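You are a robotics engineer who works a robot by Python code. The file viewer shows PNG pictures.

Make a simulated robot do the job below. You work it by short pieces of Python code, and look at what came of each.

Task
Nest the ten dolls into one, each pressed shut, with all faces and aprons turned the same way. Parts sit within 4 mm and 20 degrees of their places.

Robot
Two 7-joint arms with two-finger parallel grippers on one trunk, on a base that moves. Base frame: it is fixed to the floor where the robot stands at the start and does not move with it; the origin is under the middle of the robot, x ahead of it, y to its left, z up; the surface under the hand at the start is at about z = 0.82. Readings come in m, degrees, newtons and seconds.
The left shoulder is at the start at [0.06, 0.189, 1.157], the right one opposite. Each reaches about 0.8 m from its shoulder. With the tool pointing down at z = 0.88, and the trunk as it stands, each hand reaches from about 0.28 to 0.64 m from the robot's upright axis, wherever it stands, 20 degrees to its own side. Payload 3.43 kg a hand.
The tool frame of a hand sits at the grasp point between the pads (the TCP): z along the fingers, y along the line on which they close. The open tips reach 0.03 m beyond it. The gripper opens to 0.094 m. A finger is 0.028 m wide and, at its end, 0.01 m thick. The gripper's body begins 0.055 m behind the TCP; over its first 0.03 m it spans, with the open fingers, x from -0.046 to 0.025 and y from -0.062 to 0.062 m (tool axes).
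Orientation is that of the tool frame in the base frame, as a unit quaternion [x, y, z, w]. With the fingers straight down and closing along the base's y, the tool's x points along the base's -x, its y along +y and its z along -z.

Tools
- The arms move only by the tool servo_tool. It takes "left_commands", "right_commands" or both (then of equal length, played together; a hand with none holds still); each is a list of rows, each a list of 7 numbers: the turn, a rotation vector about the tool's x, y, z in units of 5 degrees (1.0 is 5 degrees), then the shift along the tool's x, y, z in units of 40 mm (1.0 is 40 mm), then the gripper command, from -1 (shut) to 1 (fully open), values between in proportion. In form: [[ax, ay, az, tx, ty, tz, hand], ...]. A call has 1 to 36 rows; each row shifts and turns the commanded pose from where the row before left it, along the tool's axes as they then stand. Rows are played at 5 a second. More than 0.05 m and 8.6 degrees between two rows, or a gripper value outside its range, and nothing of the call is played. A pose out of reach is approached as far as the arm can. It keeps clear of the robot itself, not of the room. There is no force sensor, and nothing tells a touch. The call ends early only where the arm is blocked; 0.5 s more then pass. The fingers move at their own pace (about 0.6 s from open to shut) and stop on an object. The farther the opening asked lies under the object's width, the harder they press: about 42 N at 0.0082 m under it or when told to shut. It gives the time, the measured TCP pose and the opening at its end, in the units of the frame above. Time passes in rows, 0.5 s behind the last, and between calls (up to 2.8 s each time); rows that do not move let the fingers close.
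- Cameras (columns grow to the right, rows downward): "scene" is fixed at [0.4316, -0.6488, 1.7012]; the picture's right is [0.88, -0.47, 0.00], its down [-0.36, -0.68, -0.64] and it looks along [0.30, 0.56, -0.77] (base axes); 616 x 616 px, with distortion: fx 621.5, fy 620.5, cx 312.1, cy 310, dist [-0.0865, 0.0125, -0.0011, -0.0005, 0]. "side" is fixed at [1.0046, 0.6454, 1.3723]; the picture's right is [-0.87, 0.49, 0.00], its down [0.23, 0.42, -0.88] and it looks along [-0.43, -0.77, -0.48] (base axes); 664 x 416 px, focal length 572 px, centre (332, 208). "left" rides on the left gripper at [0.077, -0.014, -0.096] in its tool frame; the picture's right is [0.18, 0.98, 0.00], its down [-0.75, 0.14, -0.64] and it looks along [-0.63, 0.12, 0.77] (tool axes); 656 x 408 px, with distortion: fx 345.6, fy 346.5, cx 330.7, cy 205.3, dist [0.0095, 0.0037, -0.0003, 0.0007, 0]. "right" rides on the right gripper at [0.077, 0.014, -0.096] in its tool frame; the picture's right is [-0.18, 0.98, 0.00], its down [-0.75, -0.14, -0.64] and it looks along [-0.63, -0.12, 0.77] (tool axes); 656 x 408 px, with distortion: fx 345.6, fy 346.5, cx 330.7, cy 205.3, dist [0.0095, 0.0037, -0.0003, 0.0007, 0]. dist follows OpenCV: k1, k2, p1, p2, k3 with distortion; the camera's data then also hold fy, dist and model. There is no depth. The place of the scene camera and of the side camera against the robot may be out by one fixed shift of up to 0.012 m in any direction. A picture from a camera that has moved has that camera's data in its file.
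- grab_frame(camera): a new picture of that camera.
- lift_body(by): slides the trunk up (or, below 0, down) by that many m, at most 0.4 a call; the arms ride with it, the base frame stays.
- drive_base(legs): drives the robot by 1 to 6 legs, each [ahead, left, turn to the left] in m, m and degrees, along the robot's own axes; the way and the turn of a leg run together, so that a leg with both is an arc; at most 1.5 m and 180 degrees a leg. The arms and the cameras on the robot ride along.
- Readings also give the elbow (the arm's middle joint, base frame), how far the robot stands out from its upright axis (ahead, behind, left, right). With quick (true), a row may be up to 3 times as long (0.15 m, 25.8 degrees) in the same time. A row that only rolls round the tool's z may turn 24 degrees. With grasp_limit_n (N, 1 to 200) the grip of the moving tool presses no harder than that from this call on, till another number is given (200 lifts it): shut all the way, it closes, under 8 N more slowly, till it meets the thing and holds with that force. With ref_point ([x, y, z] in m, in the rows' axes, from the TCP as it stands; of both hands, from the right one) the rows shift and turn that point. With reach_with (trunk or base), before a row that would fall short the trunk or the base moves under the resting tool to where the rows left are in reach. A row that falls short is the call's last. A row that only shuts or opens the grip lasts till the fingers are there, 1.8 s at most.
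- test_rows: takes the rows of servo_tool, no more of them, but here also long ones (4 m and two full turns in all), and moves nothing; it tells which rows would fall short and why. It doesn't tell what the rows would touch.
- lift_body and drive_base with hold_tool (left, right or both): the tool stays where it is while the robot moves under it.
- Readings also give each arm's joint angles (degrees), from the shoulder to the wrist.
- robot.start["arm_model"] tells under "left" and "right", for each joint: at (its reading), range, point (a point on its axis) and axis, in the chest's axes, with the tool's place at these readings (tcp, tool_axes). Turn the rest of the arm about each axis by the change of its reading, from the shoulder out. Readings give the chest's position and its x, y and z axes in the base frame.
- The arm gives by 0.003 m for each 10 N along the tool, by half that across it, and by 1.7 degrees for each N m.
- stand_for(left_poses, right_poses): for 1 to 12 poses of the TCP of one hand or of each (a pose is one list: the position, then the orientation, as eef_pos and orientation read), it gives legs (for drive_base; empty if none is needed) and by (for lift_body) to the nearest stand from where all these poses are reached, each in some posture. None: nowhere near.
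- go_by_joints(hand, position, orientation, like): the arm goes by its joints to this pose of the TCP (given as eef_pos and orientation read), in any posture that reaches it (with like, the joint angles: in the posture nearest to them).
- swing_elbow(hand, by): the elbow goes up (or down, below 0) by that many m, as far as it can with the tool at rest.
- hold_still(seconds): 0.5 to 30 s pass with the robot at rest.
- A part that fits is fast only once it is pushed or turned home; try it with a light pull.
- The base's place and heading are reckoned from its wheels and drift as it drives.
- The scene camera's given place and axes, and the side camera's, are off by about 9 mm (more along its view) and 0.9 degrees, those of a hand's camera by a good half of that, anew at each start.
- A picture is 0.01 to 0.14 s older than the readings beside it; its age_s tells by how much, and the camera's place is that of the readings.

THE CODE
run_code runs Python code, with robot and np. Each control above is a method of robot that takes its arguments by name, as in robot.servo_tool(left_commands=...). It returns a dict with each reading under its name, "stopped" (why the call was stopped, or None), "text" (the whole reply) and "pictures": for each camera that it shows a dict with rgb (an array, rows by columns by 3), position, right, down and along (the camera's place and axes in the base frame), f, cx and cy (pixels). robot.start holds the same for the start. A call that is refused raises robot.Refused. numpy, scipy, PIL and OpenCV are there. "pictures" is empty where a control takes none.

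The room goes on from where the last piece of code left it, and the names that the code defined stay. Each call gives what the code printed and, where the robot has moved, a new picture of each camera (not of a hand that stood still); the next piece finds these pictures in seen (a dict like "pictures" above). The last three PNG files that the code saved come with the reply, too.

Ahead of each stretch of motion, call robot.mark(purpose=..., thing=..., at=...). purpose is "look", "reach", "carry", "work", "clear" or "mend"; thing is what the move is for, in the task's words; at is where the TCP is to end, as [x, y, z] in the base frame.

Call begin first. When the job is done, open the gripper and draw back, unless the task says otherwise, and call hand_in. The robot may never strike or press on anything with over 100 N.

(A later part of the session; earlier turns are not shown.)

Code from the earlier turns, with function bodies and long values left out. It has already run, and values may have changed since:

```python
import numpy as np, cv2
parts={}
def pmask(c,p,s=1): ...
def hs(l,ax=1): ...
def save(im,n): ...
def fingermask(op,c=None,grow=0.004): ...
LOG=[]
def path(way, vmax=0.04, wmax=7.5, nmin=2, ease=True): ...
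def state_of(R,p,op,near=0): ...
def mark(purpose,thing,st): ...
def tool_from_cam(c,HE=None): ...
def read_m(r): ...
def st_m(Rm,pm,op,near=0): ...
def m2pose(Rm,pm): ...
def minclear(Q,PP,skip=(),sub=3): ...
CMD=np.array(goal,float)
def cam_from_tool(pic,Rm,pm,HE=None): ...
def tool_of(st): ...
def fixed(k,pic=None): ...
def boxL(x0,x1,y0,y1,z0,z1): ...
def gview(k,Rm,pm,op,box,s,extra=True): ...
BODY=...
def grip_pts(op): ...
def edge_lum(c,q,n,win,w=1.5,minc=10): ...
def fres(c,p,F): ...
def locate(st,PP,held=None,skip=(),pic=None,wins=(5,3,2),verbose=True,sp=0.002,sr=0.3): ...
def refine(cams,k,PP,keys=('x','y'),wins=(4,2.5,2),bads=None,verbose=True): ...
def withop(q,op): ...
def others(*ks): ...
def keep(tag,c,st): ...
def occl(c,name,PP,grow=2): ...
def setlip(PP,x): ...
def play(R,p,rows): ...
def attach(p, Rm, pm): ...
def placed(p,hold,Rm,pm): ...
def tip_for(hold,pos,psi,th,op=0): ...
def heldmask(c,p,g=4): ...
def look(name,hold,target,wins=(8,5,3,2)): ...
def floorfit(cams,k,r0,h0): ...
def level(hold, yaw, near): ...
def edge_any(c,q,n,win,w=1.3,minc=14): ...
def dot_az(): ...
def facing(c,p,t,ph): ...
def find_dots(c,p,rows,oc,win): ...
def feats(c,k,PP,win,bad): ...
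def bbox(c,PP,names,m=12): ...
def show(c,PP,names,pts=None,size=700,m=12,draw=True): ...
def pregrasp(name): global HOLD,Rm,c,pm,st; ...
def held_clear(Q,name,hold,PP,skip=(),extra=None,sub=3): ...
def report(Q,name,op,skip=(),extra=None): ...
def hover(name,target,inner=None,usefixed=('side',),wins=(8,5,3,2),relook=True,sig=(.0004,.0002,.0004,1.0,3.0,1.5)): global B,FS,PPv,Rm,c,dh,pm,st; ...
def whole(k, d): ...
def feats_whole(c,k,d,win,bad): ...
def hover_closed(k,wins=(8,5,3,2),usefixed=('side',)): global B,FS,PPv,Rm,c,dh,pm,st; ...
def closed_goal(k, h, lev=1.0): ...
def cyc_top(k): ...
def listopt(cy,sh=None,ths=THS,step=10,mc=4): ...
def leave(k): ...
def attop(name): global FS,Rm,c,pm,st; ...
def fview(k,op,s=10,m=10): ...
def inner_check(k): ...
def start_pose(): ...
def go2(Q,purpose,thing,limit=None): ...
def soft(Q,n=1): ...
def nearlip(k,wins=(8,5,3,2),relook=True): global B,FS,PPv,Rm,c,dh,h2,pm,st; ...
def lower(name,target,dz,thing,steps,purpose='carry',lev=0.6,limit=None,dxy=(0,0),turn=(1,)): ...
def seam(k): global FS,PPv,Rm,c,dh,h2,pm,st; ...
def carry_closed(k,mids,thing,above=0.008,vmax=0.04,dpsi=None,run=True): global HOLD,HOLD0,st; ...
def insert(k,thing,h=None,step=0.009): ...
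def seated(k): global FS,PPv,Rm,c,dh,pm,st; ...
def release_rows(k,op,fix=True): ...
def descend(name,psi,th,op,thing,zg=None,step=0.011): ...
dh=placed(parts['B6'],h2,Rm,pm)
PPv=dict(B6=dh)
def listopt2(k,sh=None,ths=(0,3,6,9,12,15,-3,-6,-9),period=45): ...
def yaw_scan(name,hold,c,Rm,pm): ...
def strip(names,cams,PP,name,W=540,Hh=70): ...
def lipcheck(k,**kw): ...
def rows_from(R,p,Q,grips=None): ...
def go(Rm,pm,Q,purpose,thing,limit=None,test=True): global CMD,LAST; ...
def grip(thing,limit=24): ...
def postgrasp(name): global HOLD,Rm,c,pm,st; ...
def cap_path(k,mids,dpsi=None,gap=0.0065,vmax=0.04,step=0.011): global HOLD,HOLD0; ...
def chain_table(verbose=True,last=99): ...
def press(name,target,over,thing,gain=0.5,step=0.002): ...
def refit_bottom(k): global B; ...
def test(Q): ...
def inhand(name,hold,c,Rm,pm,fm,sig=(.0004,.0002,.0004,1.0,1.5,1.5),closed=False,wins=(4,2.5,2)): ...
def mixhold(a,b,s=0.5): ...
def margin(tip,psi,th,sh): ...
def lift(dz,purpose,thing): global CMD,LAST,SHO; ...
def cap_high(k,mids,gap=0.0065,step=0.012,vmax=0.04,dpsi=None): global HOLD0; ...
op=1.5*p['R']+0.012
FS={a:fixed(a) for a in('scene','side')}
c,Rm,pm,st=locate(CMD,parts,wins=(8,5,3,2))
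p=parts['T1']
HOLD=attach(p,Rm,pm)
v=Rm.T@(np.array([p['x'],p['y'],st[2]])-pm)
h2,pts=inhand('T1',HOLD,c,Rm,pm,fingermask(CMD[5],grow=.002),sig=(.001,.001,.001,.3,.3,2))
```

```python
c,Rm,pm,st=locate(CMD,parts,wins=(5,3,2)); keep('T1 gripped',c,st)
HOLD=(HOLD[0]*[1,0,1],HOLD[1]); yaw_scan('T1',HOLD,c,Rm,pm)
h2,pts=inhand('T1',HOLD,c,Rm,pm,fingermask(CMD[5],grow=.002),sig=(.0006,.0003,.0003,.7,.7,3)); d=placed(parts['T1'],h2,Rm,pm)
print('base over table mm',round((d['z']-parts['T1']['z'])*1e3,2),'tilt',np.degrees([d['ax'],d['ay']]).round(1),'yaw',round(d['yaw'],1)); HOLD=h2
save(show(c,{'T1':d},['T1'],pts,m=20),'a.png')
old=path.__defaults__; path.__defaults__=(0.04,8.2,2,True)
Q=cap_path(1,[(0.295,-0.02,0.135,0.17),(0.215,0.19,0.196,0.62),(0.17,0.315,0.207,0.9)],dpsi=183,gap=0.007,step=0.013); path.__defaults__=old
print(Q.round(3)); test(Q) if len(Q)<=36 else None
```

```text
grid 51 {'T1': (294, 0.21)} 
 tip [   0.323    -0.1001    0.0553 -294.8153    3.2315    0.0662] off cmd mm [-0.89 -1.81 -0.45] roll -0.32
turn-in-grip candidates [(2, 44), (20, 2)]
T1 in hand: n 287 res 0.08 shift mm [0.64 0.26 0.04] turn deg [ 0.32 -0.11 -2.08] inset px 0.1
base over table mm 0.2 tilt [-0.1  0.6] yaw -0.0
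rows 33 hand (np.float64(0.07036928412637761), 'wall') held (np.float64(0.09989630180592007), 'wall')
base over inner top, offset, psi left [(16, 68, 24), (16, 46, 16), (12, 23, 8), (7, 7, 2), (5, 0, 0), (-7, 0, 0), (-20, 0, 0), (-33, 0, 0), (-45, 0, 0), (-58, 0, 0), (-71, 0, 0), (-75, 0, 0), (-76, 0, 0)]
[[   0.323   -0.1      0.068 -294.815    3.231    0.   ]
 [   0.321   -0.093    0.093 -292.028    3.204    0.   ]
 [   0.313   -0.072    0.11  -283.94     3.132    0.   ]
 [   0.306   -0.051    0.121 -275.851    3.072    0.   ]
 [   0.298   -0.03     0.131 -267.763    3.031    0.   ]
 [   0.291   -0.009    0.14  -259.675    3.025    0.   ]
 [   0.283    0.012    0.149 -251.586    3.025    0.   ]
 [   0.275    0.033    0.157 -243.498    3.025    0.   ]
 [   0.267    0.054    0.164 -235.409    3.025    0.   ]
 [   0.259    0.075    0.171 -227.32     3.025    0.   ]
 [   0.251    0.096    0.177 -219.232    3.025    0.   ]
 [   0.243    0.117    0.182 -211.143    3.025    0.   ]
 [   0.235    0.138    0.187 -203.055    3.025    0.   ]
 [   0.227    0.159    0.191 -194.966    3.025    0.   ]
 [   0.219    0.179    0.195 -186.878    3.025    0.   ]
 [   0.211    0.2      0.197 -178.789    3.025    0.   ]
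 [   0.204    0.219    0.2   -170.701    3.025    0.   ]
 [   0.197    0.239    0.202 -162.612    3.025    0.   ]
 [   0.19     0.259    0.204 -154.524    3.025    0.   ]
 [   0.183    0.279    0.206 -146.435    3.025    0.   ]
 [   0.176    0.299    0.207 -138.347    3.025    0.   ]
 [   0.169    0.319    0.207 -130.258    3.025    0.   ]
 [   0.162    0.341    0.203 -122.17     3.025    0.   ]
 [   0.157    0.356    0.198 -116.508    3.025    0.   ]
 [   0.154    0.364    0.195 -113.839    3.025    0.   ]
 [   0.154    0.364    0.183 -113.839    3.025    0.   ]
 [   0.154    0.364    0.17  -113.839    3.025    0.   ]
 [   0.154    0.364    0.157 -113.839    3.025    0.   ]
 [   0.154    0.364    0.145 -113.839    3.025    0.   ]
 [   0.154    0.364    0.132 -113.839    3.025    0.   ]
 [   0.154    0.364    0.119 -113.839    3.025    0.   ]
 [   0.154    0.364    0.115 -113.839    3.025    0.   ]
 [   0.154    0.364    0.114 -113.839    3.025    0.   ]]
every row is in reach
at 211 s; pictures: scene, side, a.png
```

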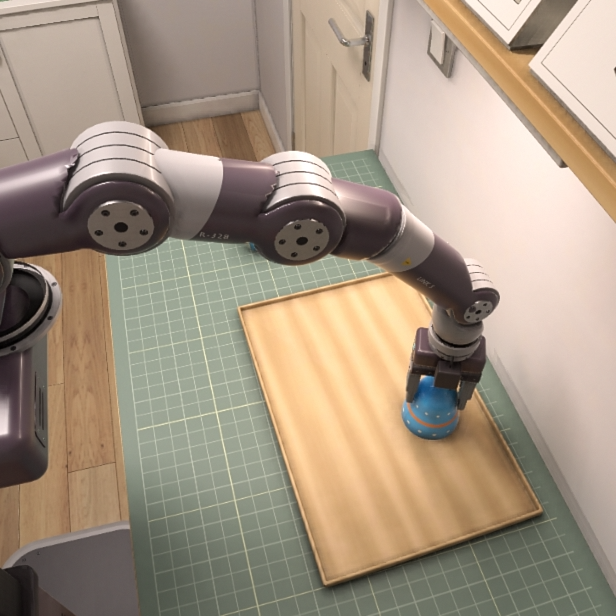

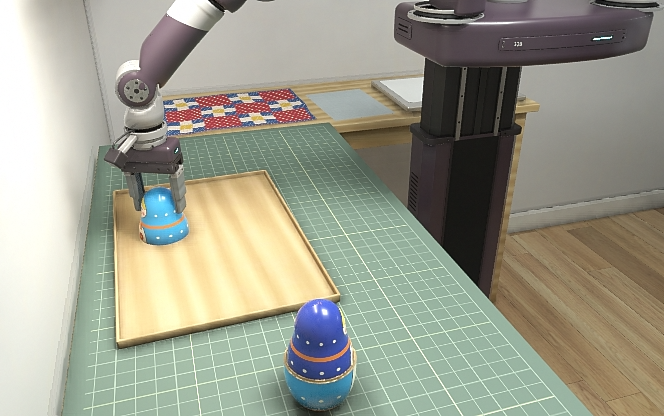

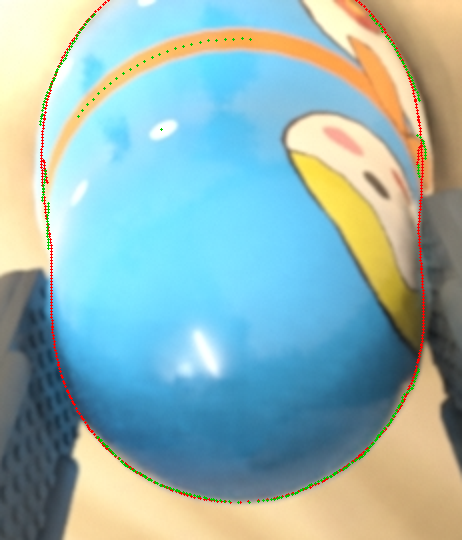

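```python
path.__defaults__=(0.04,8.2,2,True)
Q=cap_path(1,[(0.295,-0.02,0.135,0.17),(0.215,0.19,0.196,0.62),(0.17,0.315,0.207,0.9)],dpsi=183,gap=0.012,step=0.013); path.__defaults__=old
r=go(Rm,pm+0.3*(CMD-st)[:3],Q,'carry','first (largest) doll top half')
```

```text
rows 33 hand (np.float64(0.07036928412637761), 'wall') held (np.float64(0.09989630180592007), 'wall')
base over inner top, offset, psi left [(16, 68, 24), (16, 46, 16), (12, 23, 8), (7, 7, 2), (5, 0, 0), (-6, 0, 0), (-18, 0, 0), (-30, 0, 0), (-42, 0, 0), (-54, 0, 0), (-66, 0, 0), (-70, 0, 0), (-71, 0, 0)]
t 218.8 took 7.4 rows 33 still [] stopped None open 0.0662 read-cmd mm [-4.4  2.2  1.6] [0.63 0.1 ] q [40.4, 68.5, 17.6, 48.7, 1.4, 42.2, -18.1] chest z 1.3053
at 219 s; pictures: scene, right, side
```

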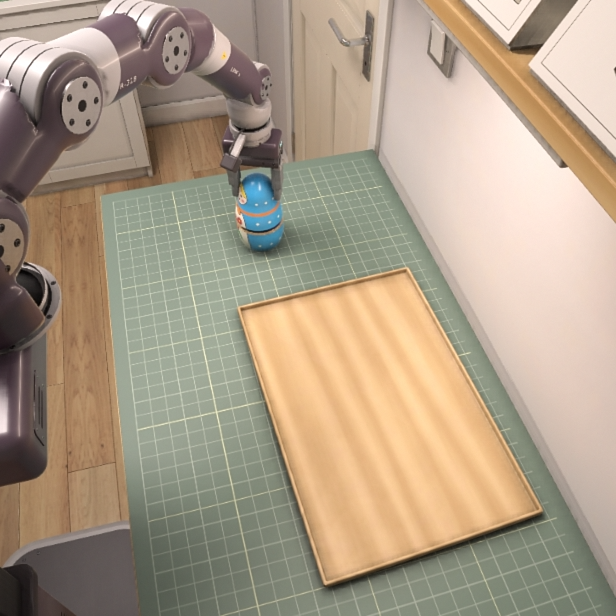

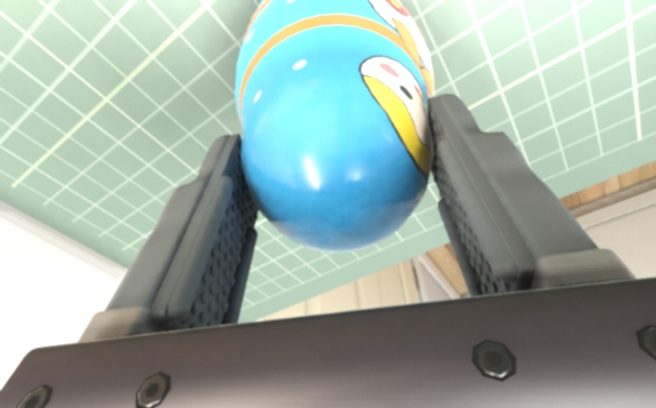

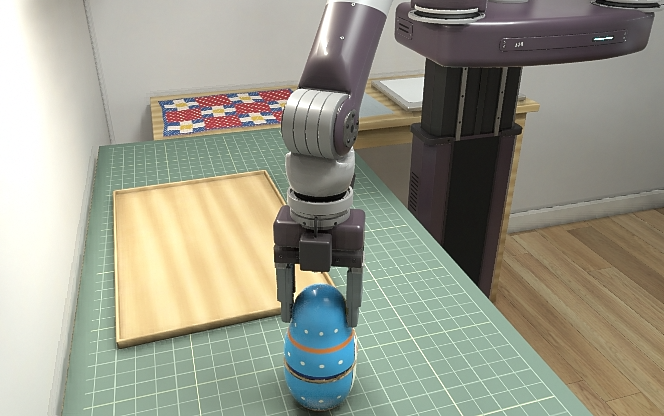

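```python
def last_check(dz=0):
    global c,Rm,pm,st,FS,dh,PPv,h2
    cm=CMD+[0,0,dz,0,0,0]; R0,p0=tool_of(cm); c0=cam_from_tool(seen['right'],R0,p0); hm=heldmask(c0,placed(parts['T1'],HOLD,R0,p0),8)
    c,Rm,pm,st=locate(cm,{'B1':parts['B1']},held=hm,skip=('B1',),wins=(8,5,3,2)); keep('T1 at lip',c,st); FS={a:fixed(a) for a in('scene','side')}
    h2,pts=inhand('T1',HOLD,c,Rm,pm,fingermask(CMD[5],grow=.002),sig=(.0004,.0002,.0004,.7,.7,1.5)); dh=placed(parts['T1'],HOLD,Rm,pm); T=parts['B1']
    print(' held - target mm',round((dh['x']-T['x'])*1e3,2),round((dh['y']-T['y'])*1e3,2),'base above shoulder',round((dh['z']-T['z']-T['H'])*1e3,2),'tilt',np.degrees([dh['ax'],dh['ay']]).round(1),'yaws',round(dh['yaw'],1),T['yaw'])
    PPv={'T1':dh,'B1':T}; cams=[FS['side'],FS['scene']]; bads=[]
    for cc in cams:
        m=np.zeros(cc.img.shape[:2],np.uint8); G=grip_pts(CMD[5])@Rm.T+pm; n=(len(G)-len(BODY))//2
        for part in (G[:n],G[n:2*n],G[2*n:]): cv2.fillConvexPoly(m,cv2.convexHull(cc.proj(part).round().astype(np.int32)),1)
        bads.append(cv2.dilate(m,np.ones((3,3),np.uint8))>0)
    t,_=refine(cams,'T1',{'T1':dh},('x','y','z'),bads=[b|(pmask(cc,T)>0)&~(pmask(cc,dh)>0) for b,cc in zip(bads,cams)])
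    b,_=refine(cams,'B1',{'B1':T},('x','y'),bads=[b|(cv2.dilate(pmask(cc,dh).astype(np.uint8),np.ones((3,3),np.uint8))>0) for b,cc in zip(bads,cams)])
    print(' fixed cams: top - bottom mm',[round((t[a]-b[a])*1e3,2) for a in 'xy'],round((t['z']-b['z']-b['H'])*1e3,2))
    save(hs([show(FS[a],PPv,['T1','B1'],size=800,m=5) for a in FS]+[show(FS[a],PPv,['T1','B1'],size=800,m=5,draw=False) for a in FS]),'a.png')
    strip(['T1','B1'],[FS['side'],FS['scene']],PPv,'b.png',720,110)
last_check()
```

```text
grid 311 {} 
 tip [   0.1532    0.3637    0.1189 -113.4247    3.1677    0.0662] off cmd mm [-1.23  0.16 -0.06] roll 0.07
T1 in hand: n 286 res 0.1 shift mm [0.02 0.08 0.22] turn deg [0.32 0.42 0.21] inset px -0.32
 held - target mm -1.23 0.3 base above shoulder 11.93 tilt [ 0.2 -0.2] yaws -178.6 -179
T1 n 211 res 0.15 {'x': 0.7, 'y': 0.65, 'z': -0.85}
B1 n 98 res 0.31 {'x': 1.32, 'y': 0.28}
 fixed cams: top - bottom mm [np.float64(-1.85), np.float64(0.67)] 11.08
at 219 s; pictures: a.png, b.png
```

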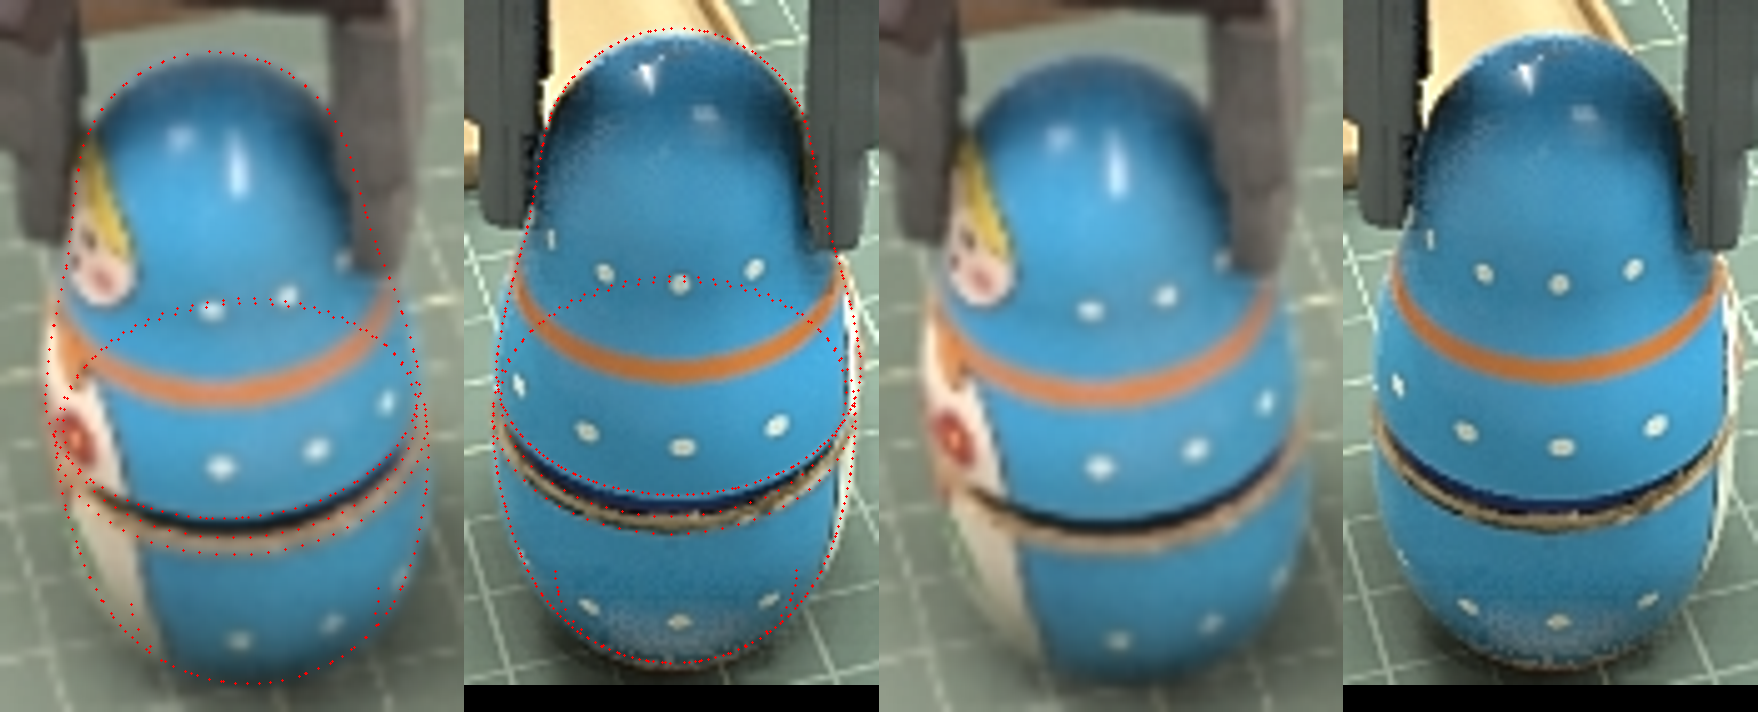

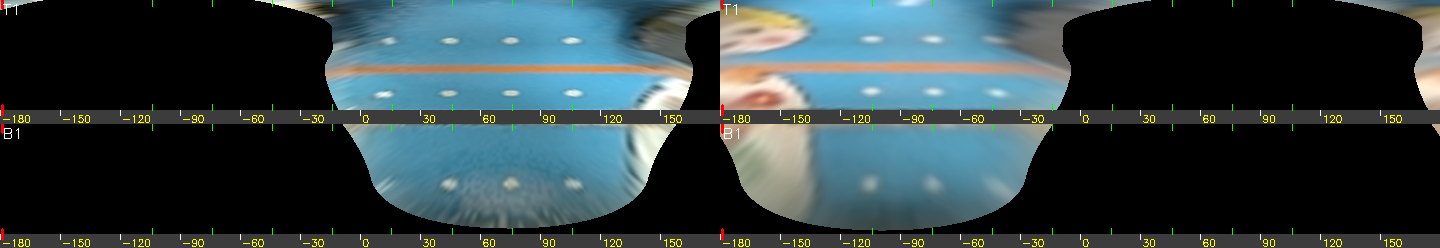

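```python
g=withop(st,0)+[0.0012,-0.0003,-0.0064,0,0,0]
r=go(Rm,pm,np.array([g+[0,0,0.004,0,0,0],g+[0,0,0.001,0,0,0],g]),'carry','first (largest) doll top half')
```

```text
t 219.5 took 0.7 rows 3 still [] stopped None open 0.0662 read-cmd mm [-2.6  2.6  2.8] [ 0.22 -0.04] q [40.5, 69.5, 17.4, 48.0, 1.4, 42.0, -18.1] chest z 1.3053
at 220 s; pictures: scene, right, side
```

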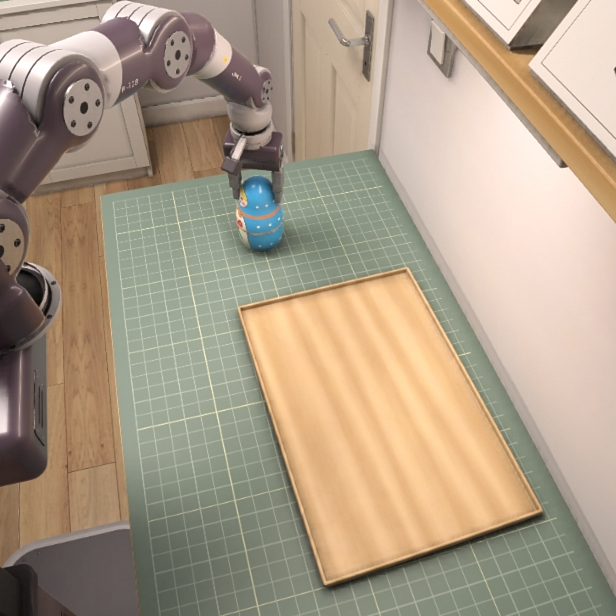

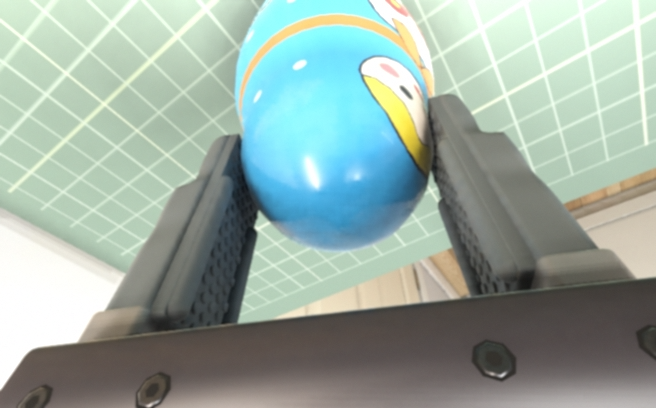

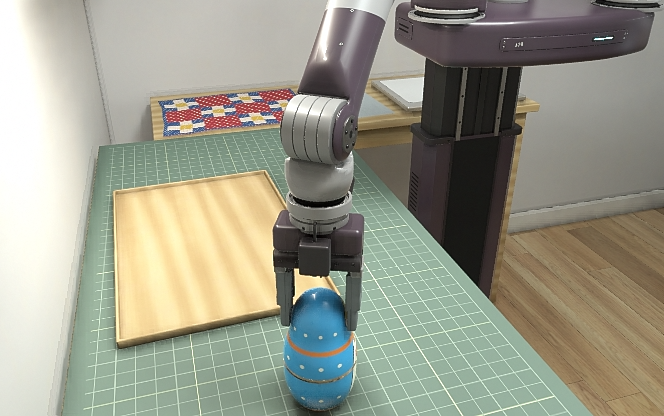

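```python
last_check()
```

```text
grid 320 {} 
 tip [   0.1539    0.3629    0.1129 -113.4398    3.1067    0.0662] off cmd mm [-0.49 -0.48  0.41] roll 0.09
T1 in hand: n 287 res 0.09 shift mm [0.03 0.08 0.14] turn deg [0.11 0.33 0.27] inset px -0.22
 held - target mm -0.55 -0.53 base above shoulder 5.95 tilt [ 0.2 -0.2] yaws -178.6 -179
T1 n 204 res 0.12 {'x': 0.66, 'y': 0.64, 'z': -0.78}
B1 n 49 res 0.15 {'x': 0.08, 'y': -0.12}
 fixed cams: top - bottom mm [np.float64(0.03), np.float64(0.23)] 5.17
at 220 s; pictures: b.png
```

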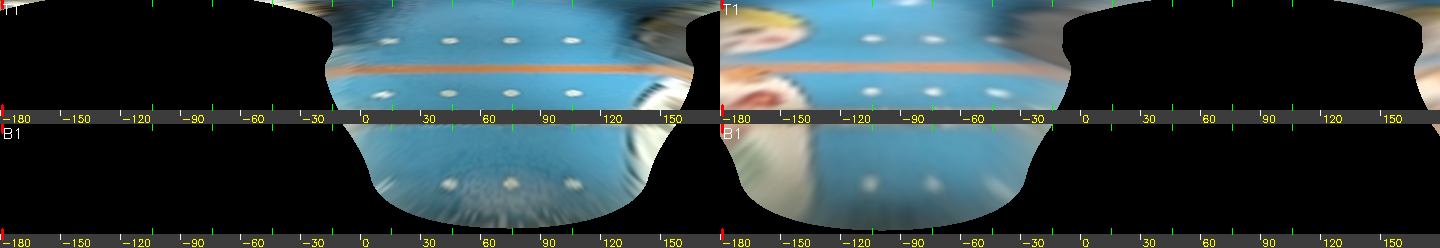

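```python
r=press('T1','B1',0.0042,'first (largest) doll',gain=0.4)
```

```text
goal [   0.1541    0.3631    0.1028 -113.4398    3.1067    0.    ] drop mm 10.1 xy mm [0.19 0.22]
t 221.2 took 1.7 rows 7 still [] stopped None open 0.0662 read-cmd mm [-1.8  2.6  6.6] [ 0.39 -0.03] q [40.5, 71.2, 16.8, 46.7, 1.2, 42.3, -18.1] chest z 1.3055
at 221 s; pictures: scene, right, side
```

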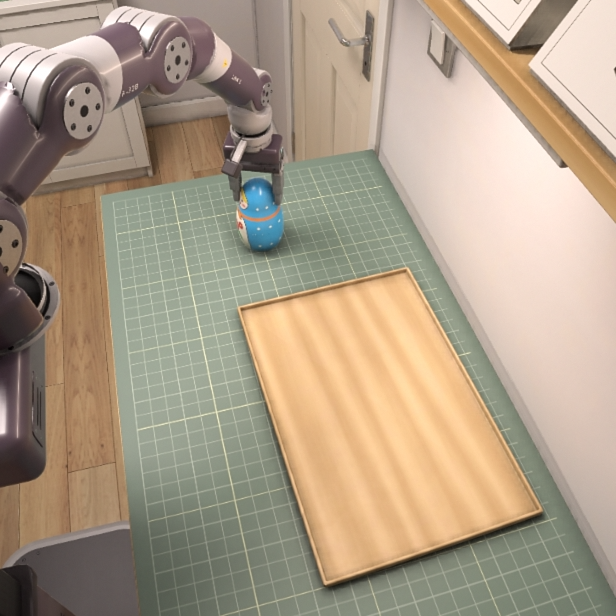

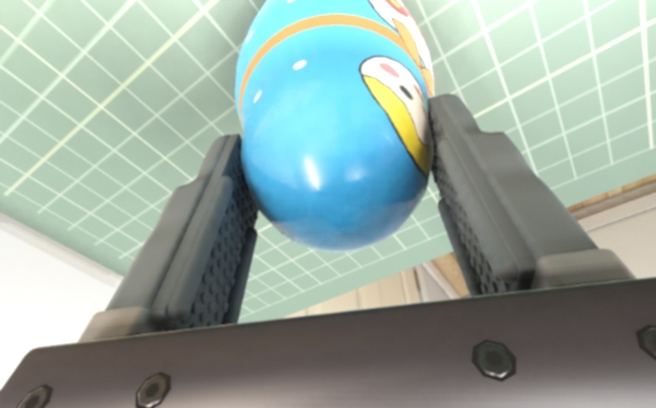

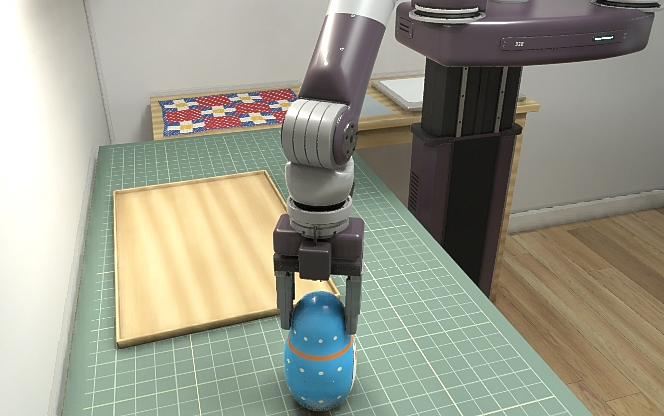

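```python
last_check(0.004); print('arm gave mm',(st[2]-CMD[2])*1e3)
save(hs([show(FS[a],PPv,['T1','B1'],size=800,m=5,draw=False) for a in FS]),'c.png')
```

```text
grid 320 {} 
 tip [   0.154     0.363     0.108  -113.3928    3.1597    0.0662] off cmd mm [-0.07 -0.11  1.21] roll -0.03
T1 in hand: n 285 res 0.09 shift mm [0.04 0.07 0.12] turn deg [0.05 0.35 0.31] inset px -0.21
 held - target mm -0.32 -0.41 base above shoulder 1.0 tilt [ 0.2 -0.3] yaws -178.6 -179
T1 n 200 res 0.13 {'x': 0.69, 'y': 0.6, 'z': -0.87}
B1 n 2 res 0.0 {'x': 0.0, 'y': 0.0}
 fixed cams: top - bottom mm [np.float64(0.37), np.float64(0.19)] 0.14
arm gave mm 5.2059272792236575
at 221 s; pictures: b.png, c.png
```

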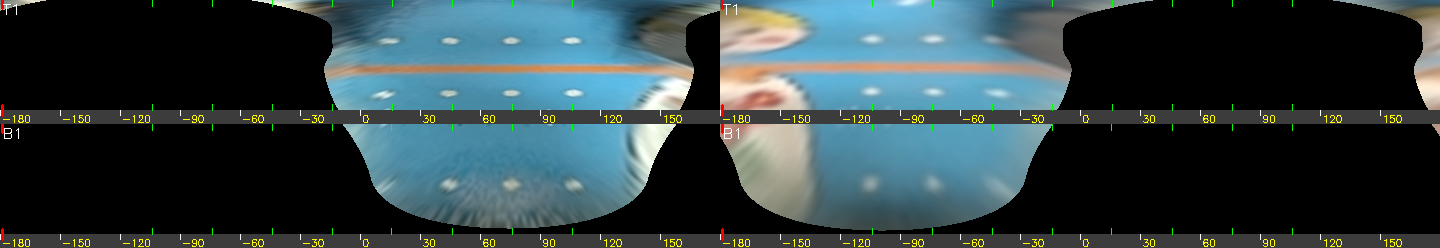

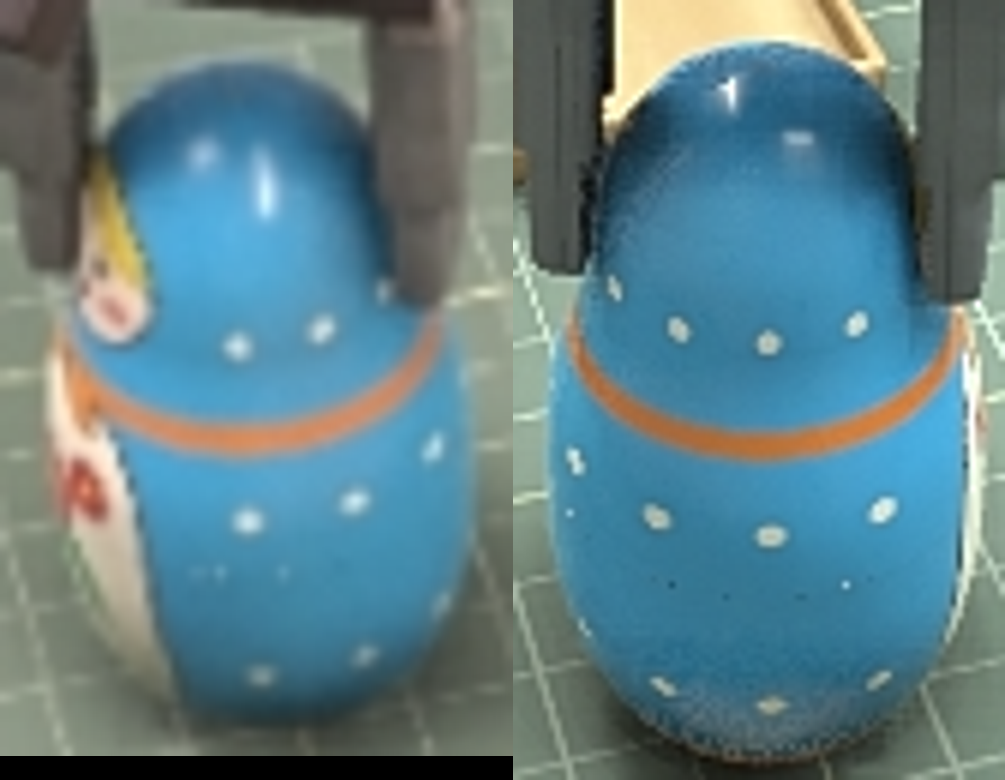

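```python
parts['T1']=dict(dh); parts.pop('T2',None)
a=withop(st,0); a2=withop(a,0.088)
way=[a2,a2+[0,0,.055,0,0,0],[0.125,0.30,0.215,a[3],a[4],0.088],[0.10,0.24,0.225,a[3],a[4],0.088]]
Q=np.vstack([[a],[a2],soft(path(way))]); print(Q.round(3)); print(minclear(Q[1:],parts,()),minclear(Q[4:],parts,()))
R0,p0=tool_of(CMD)
rows_from.last=LOG[-1][0][-1][6]; rows_,_=rows_from(*m2pose(Rm,pm+[0,0,CMD[2]-st[2]]),Q); print(np.round(rows_[:3],3))
r=go(Rm,pm+[0,0,CMD[2]-st[2]],Q,'clear','nested dolls')
```

```text
[[   0.154    0.363    0.108 -113.393    3.16     0.   ]
 [   0.154    0.363    0.108 -113.393    3.16     0.088]
 [   0.154    0.363    0.12  -113.393    3.16     0.088]
 [   0.154    0.363    0.144 -113.393    3.16     0.088]
 [   0.151    0.358    0.177 -113.393    3.16     0.088]
 [   0.14     0.333    0.199 -113.393    3.16     0.088]
 [   0.127    0.304    0.214 -113.393    3.16     0.088]
 [   0.114    0.273    0.222 -113.393    3.16     0.088]
 [   0.104    0.251    0.225 -113.393    3.16     0.088]
 [   0.101    0.243    0.225 -113.393    3.16     0.088]
 [   0.1      0.24     0.225 -113.393    3.16     0.088]]
(np.float64(0.009801924504669912), 'T1') (np.float64(0.04225239928554093), 'T1')
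[[-0.005  0.     0.    -0.007 -0.    -0.131 -1.   ]
 [ 0.     0.     0.     0.     0.     0.     0.872]
 [ 0.     0.     0.    -0.016  0.    -0.287  0.872]]
t 224.0 took 2.8 rows 11 still [1] stopped None open 0.088 read-cmd mm [-2.2  3.9  0.3] [ 0.3  -0.09] q [45.8, 27.5, 33.6, 87.6, 1.9, 28.2, -24.2] chest z 1.3043
at 224 s; pictures: scene, right, side
```

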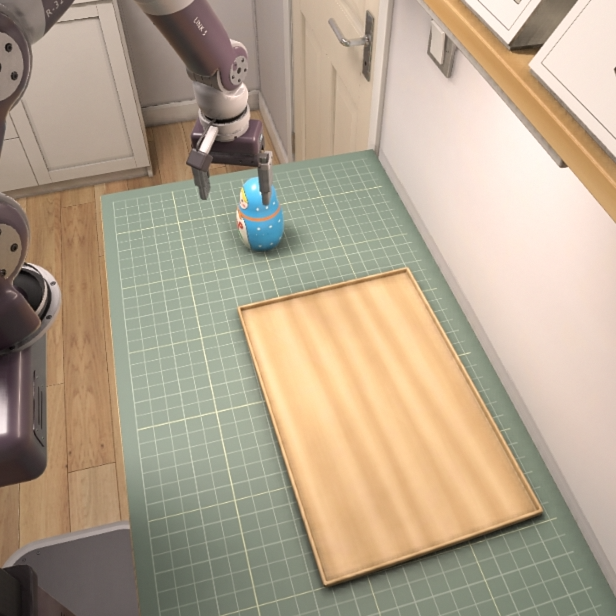

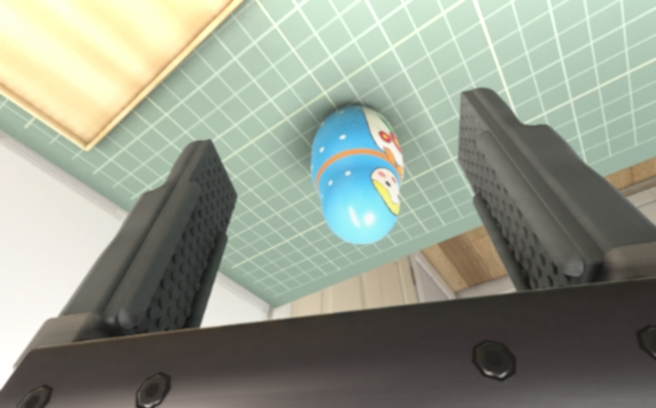

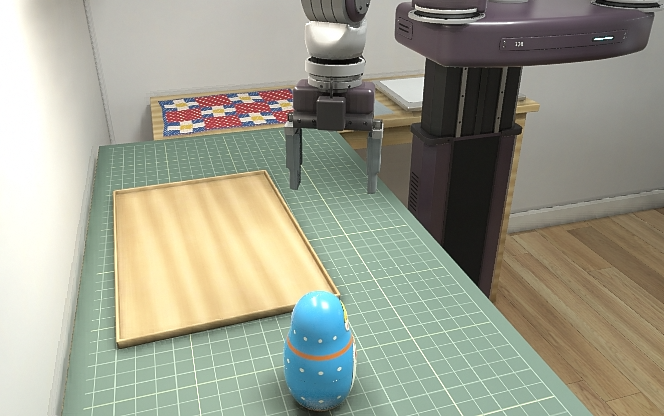

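```python
FS={a:fixed(a) for a in('scene','side')}
c,Rm,pm,st=locate(CMD,{'B1':parts['B1'],'T1':parts['T1']},skip=('B1','T1'),wins=(8,5,3,2))
T=dict(parts['T1'],x=parts['B1']['x'],y=parts['B1']['y'],z=parts['B1']['H'],ax=0,ay=0); PP={'T1':T,'B1':parts['B1']}
t,_=refine([FS['side'],c],'T1',{'T1':T},('x','y','z'),bads=[(pmask(cc,parts['B1'])>0)&~(pmask(cc,T)>0) for cc in (FS['side'],c)])
save(hs([show(cc,PP,['T1','B1'],size=700,m=6,draw=False) for cc in (c,FS['side'],FS['scene'])]),'a.png')
strip(['T1','B1'],[c,FS['side']],PP,'b.png',720,110)
```

```text
grid 828 {} 
 tip [   0.0993    0.2409    0.2244 -113.316     3.1694    0.088 ] off cmd mm [-0.67  0.87 -0.64] roll -0.22
T1 n 399 res 0.21 {'x': 0.37, 'y': -0.12, 'z': 0.58}
at 224 s; pictures: a.png, b.png
```

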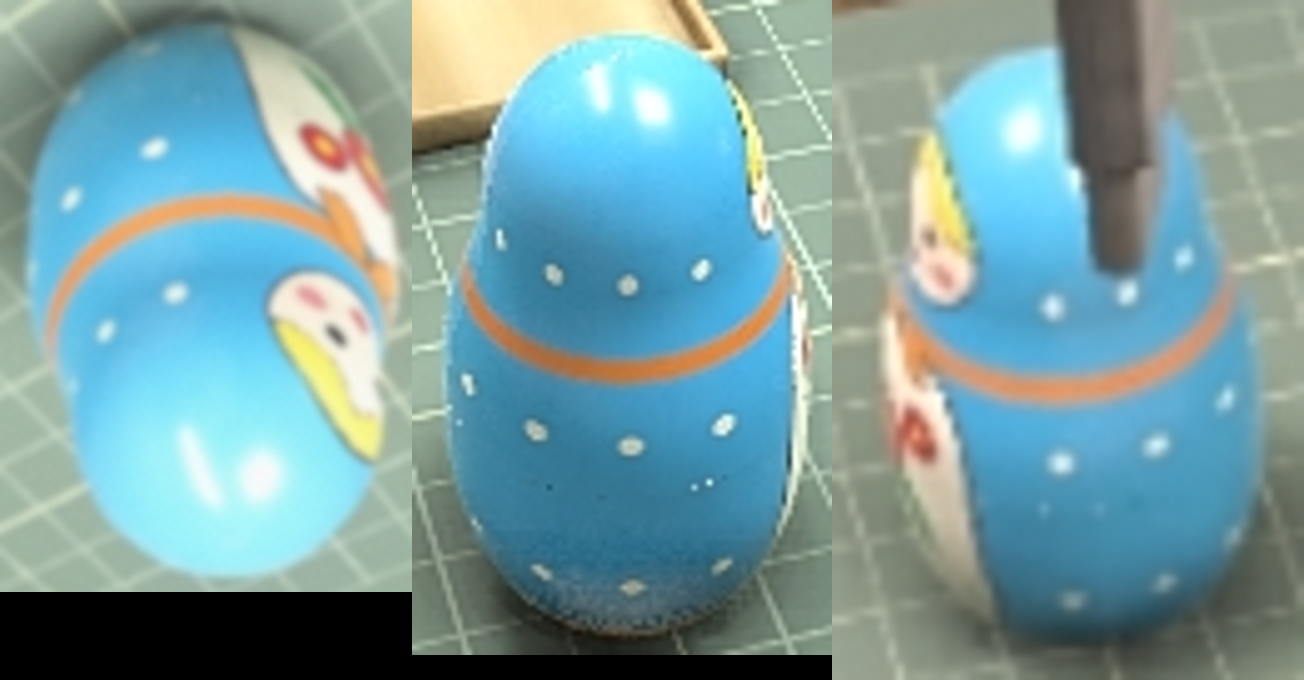

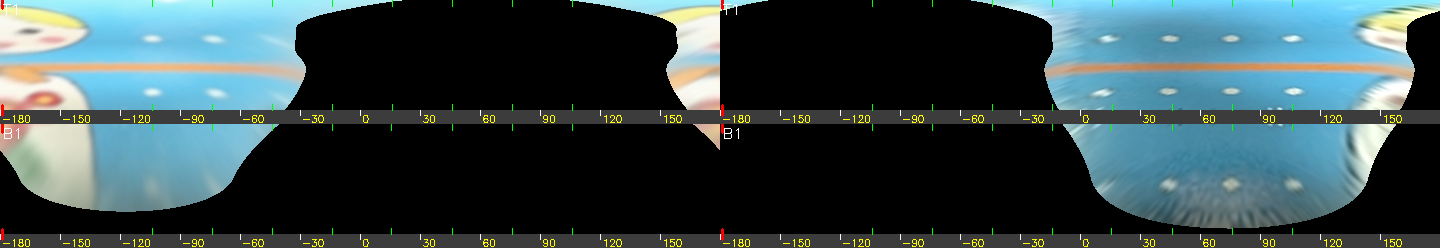

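Request:
hand_in()

```text
Handed in.
```

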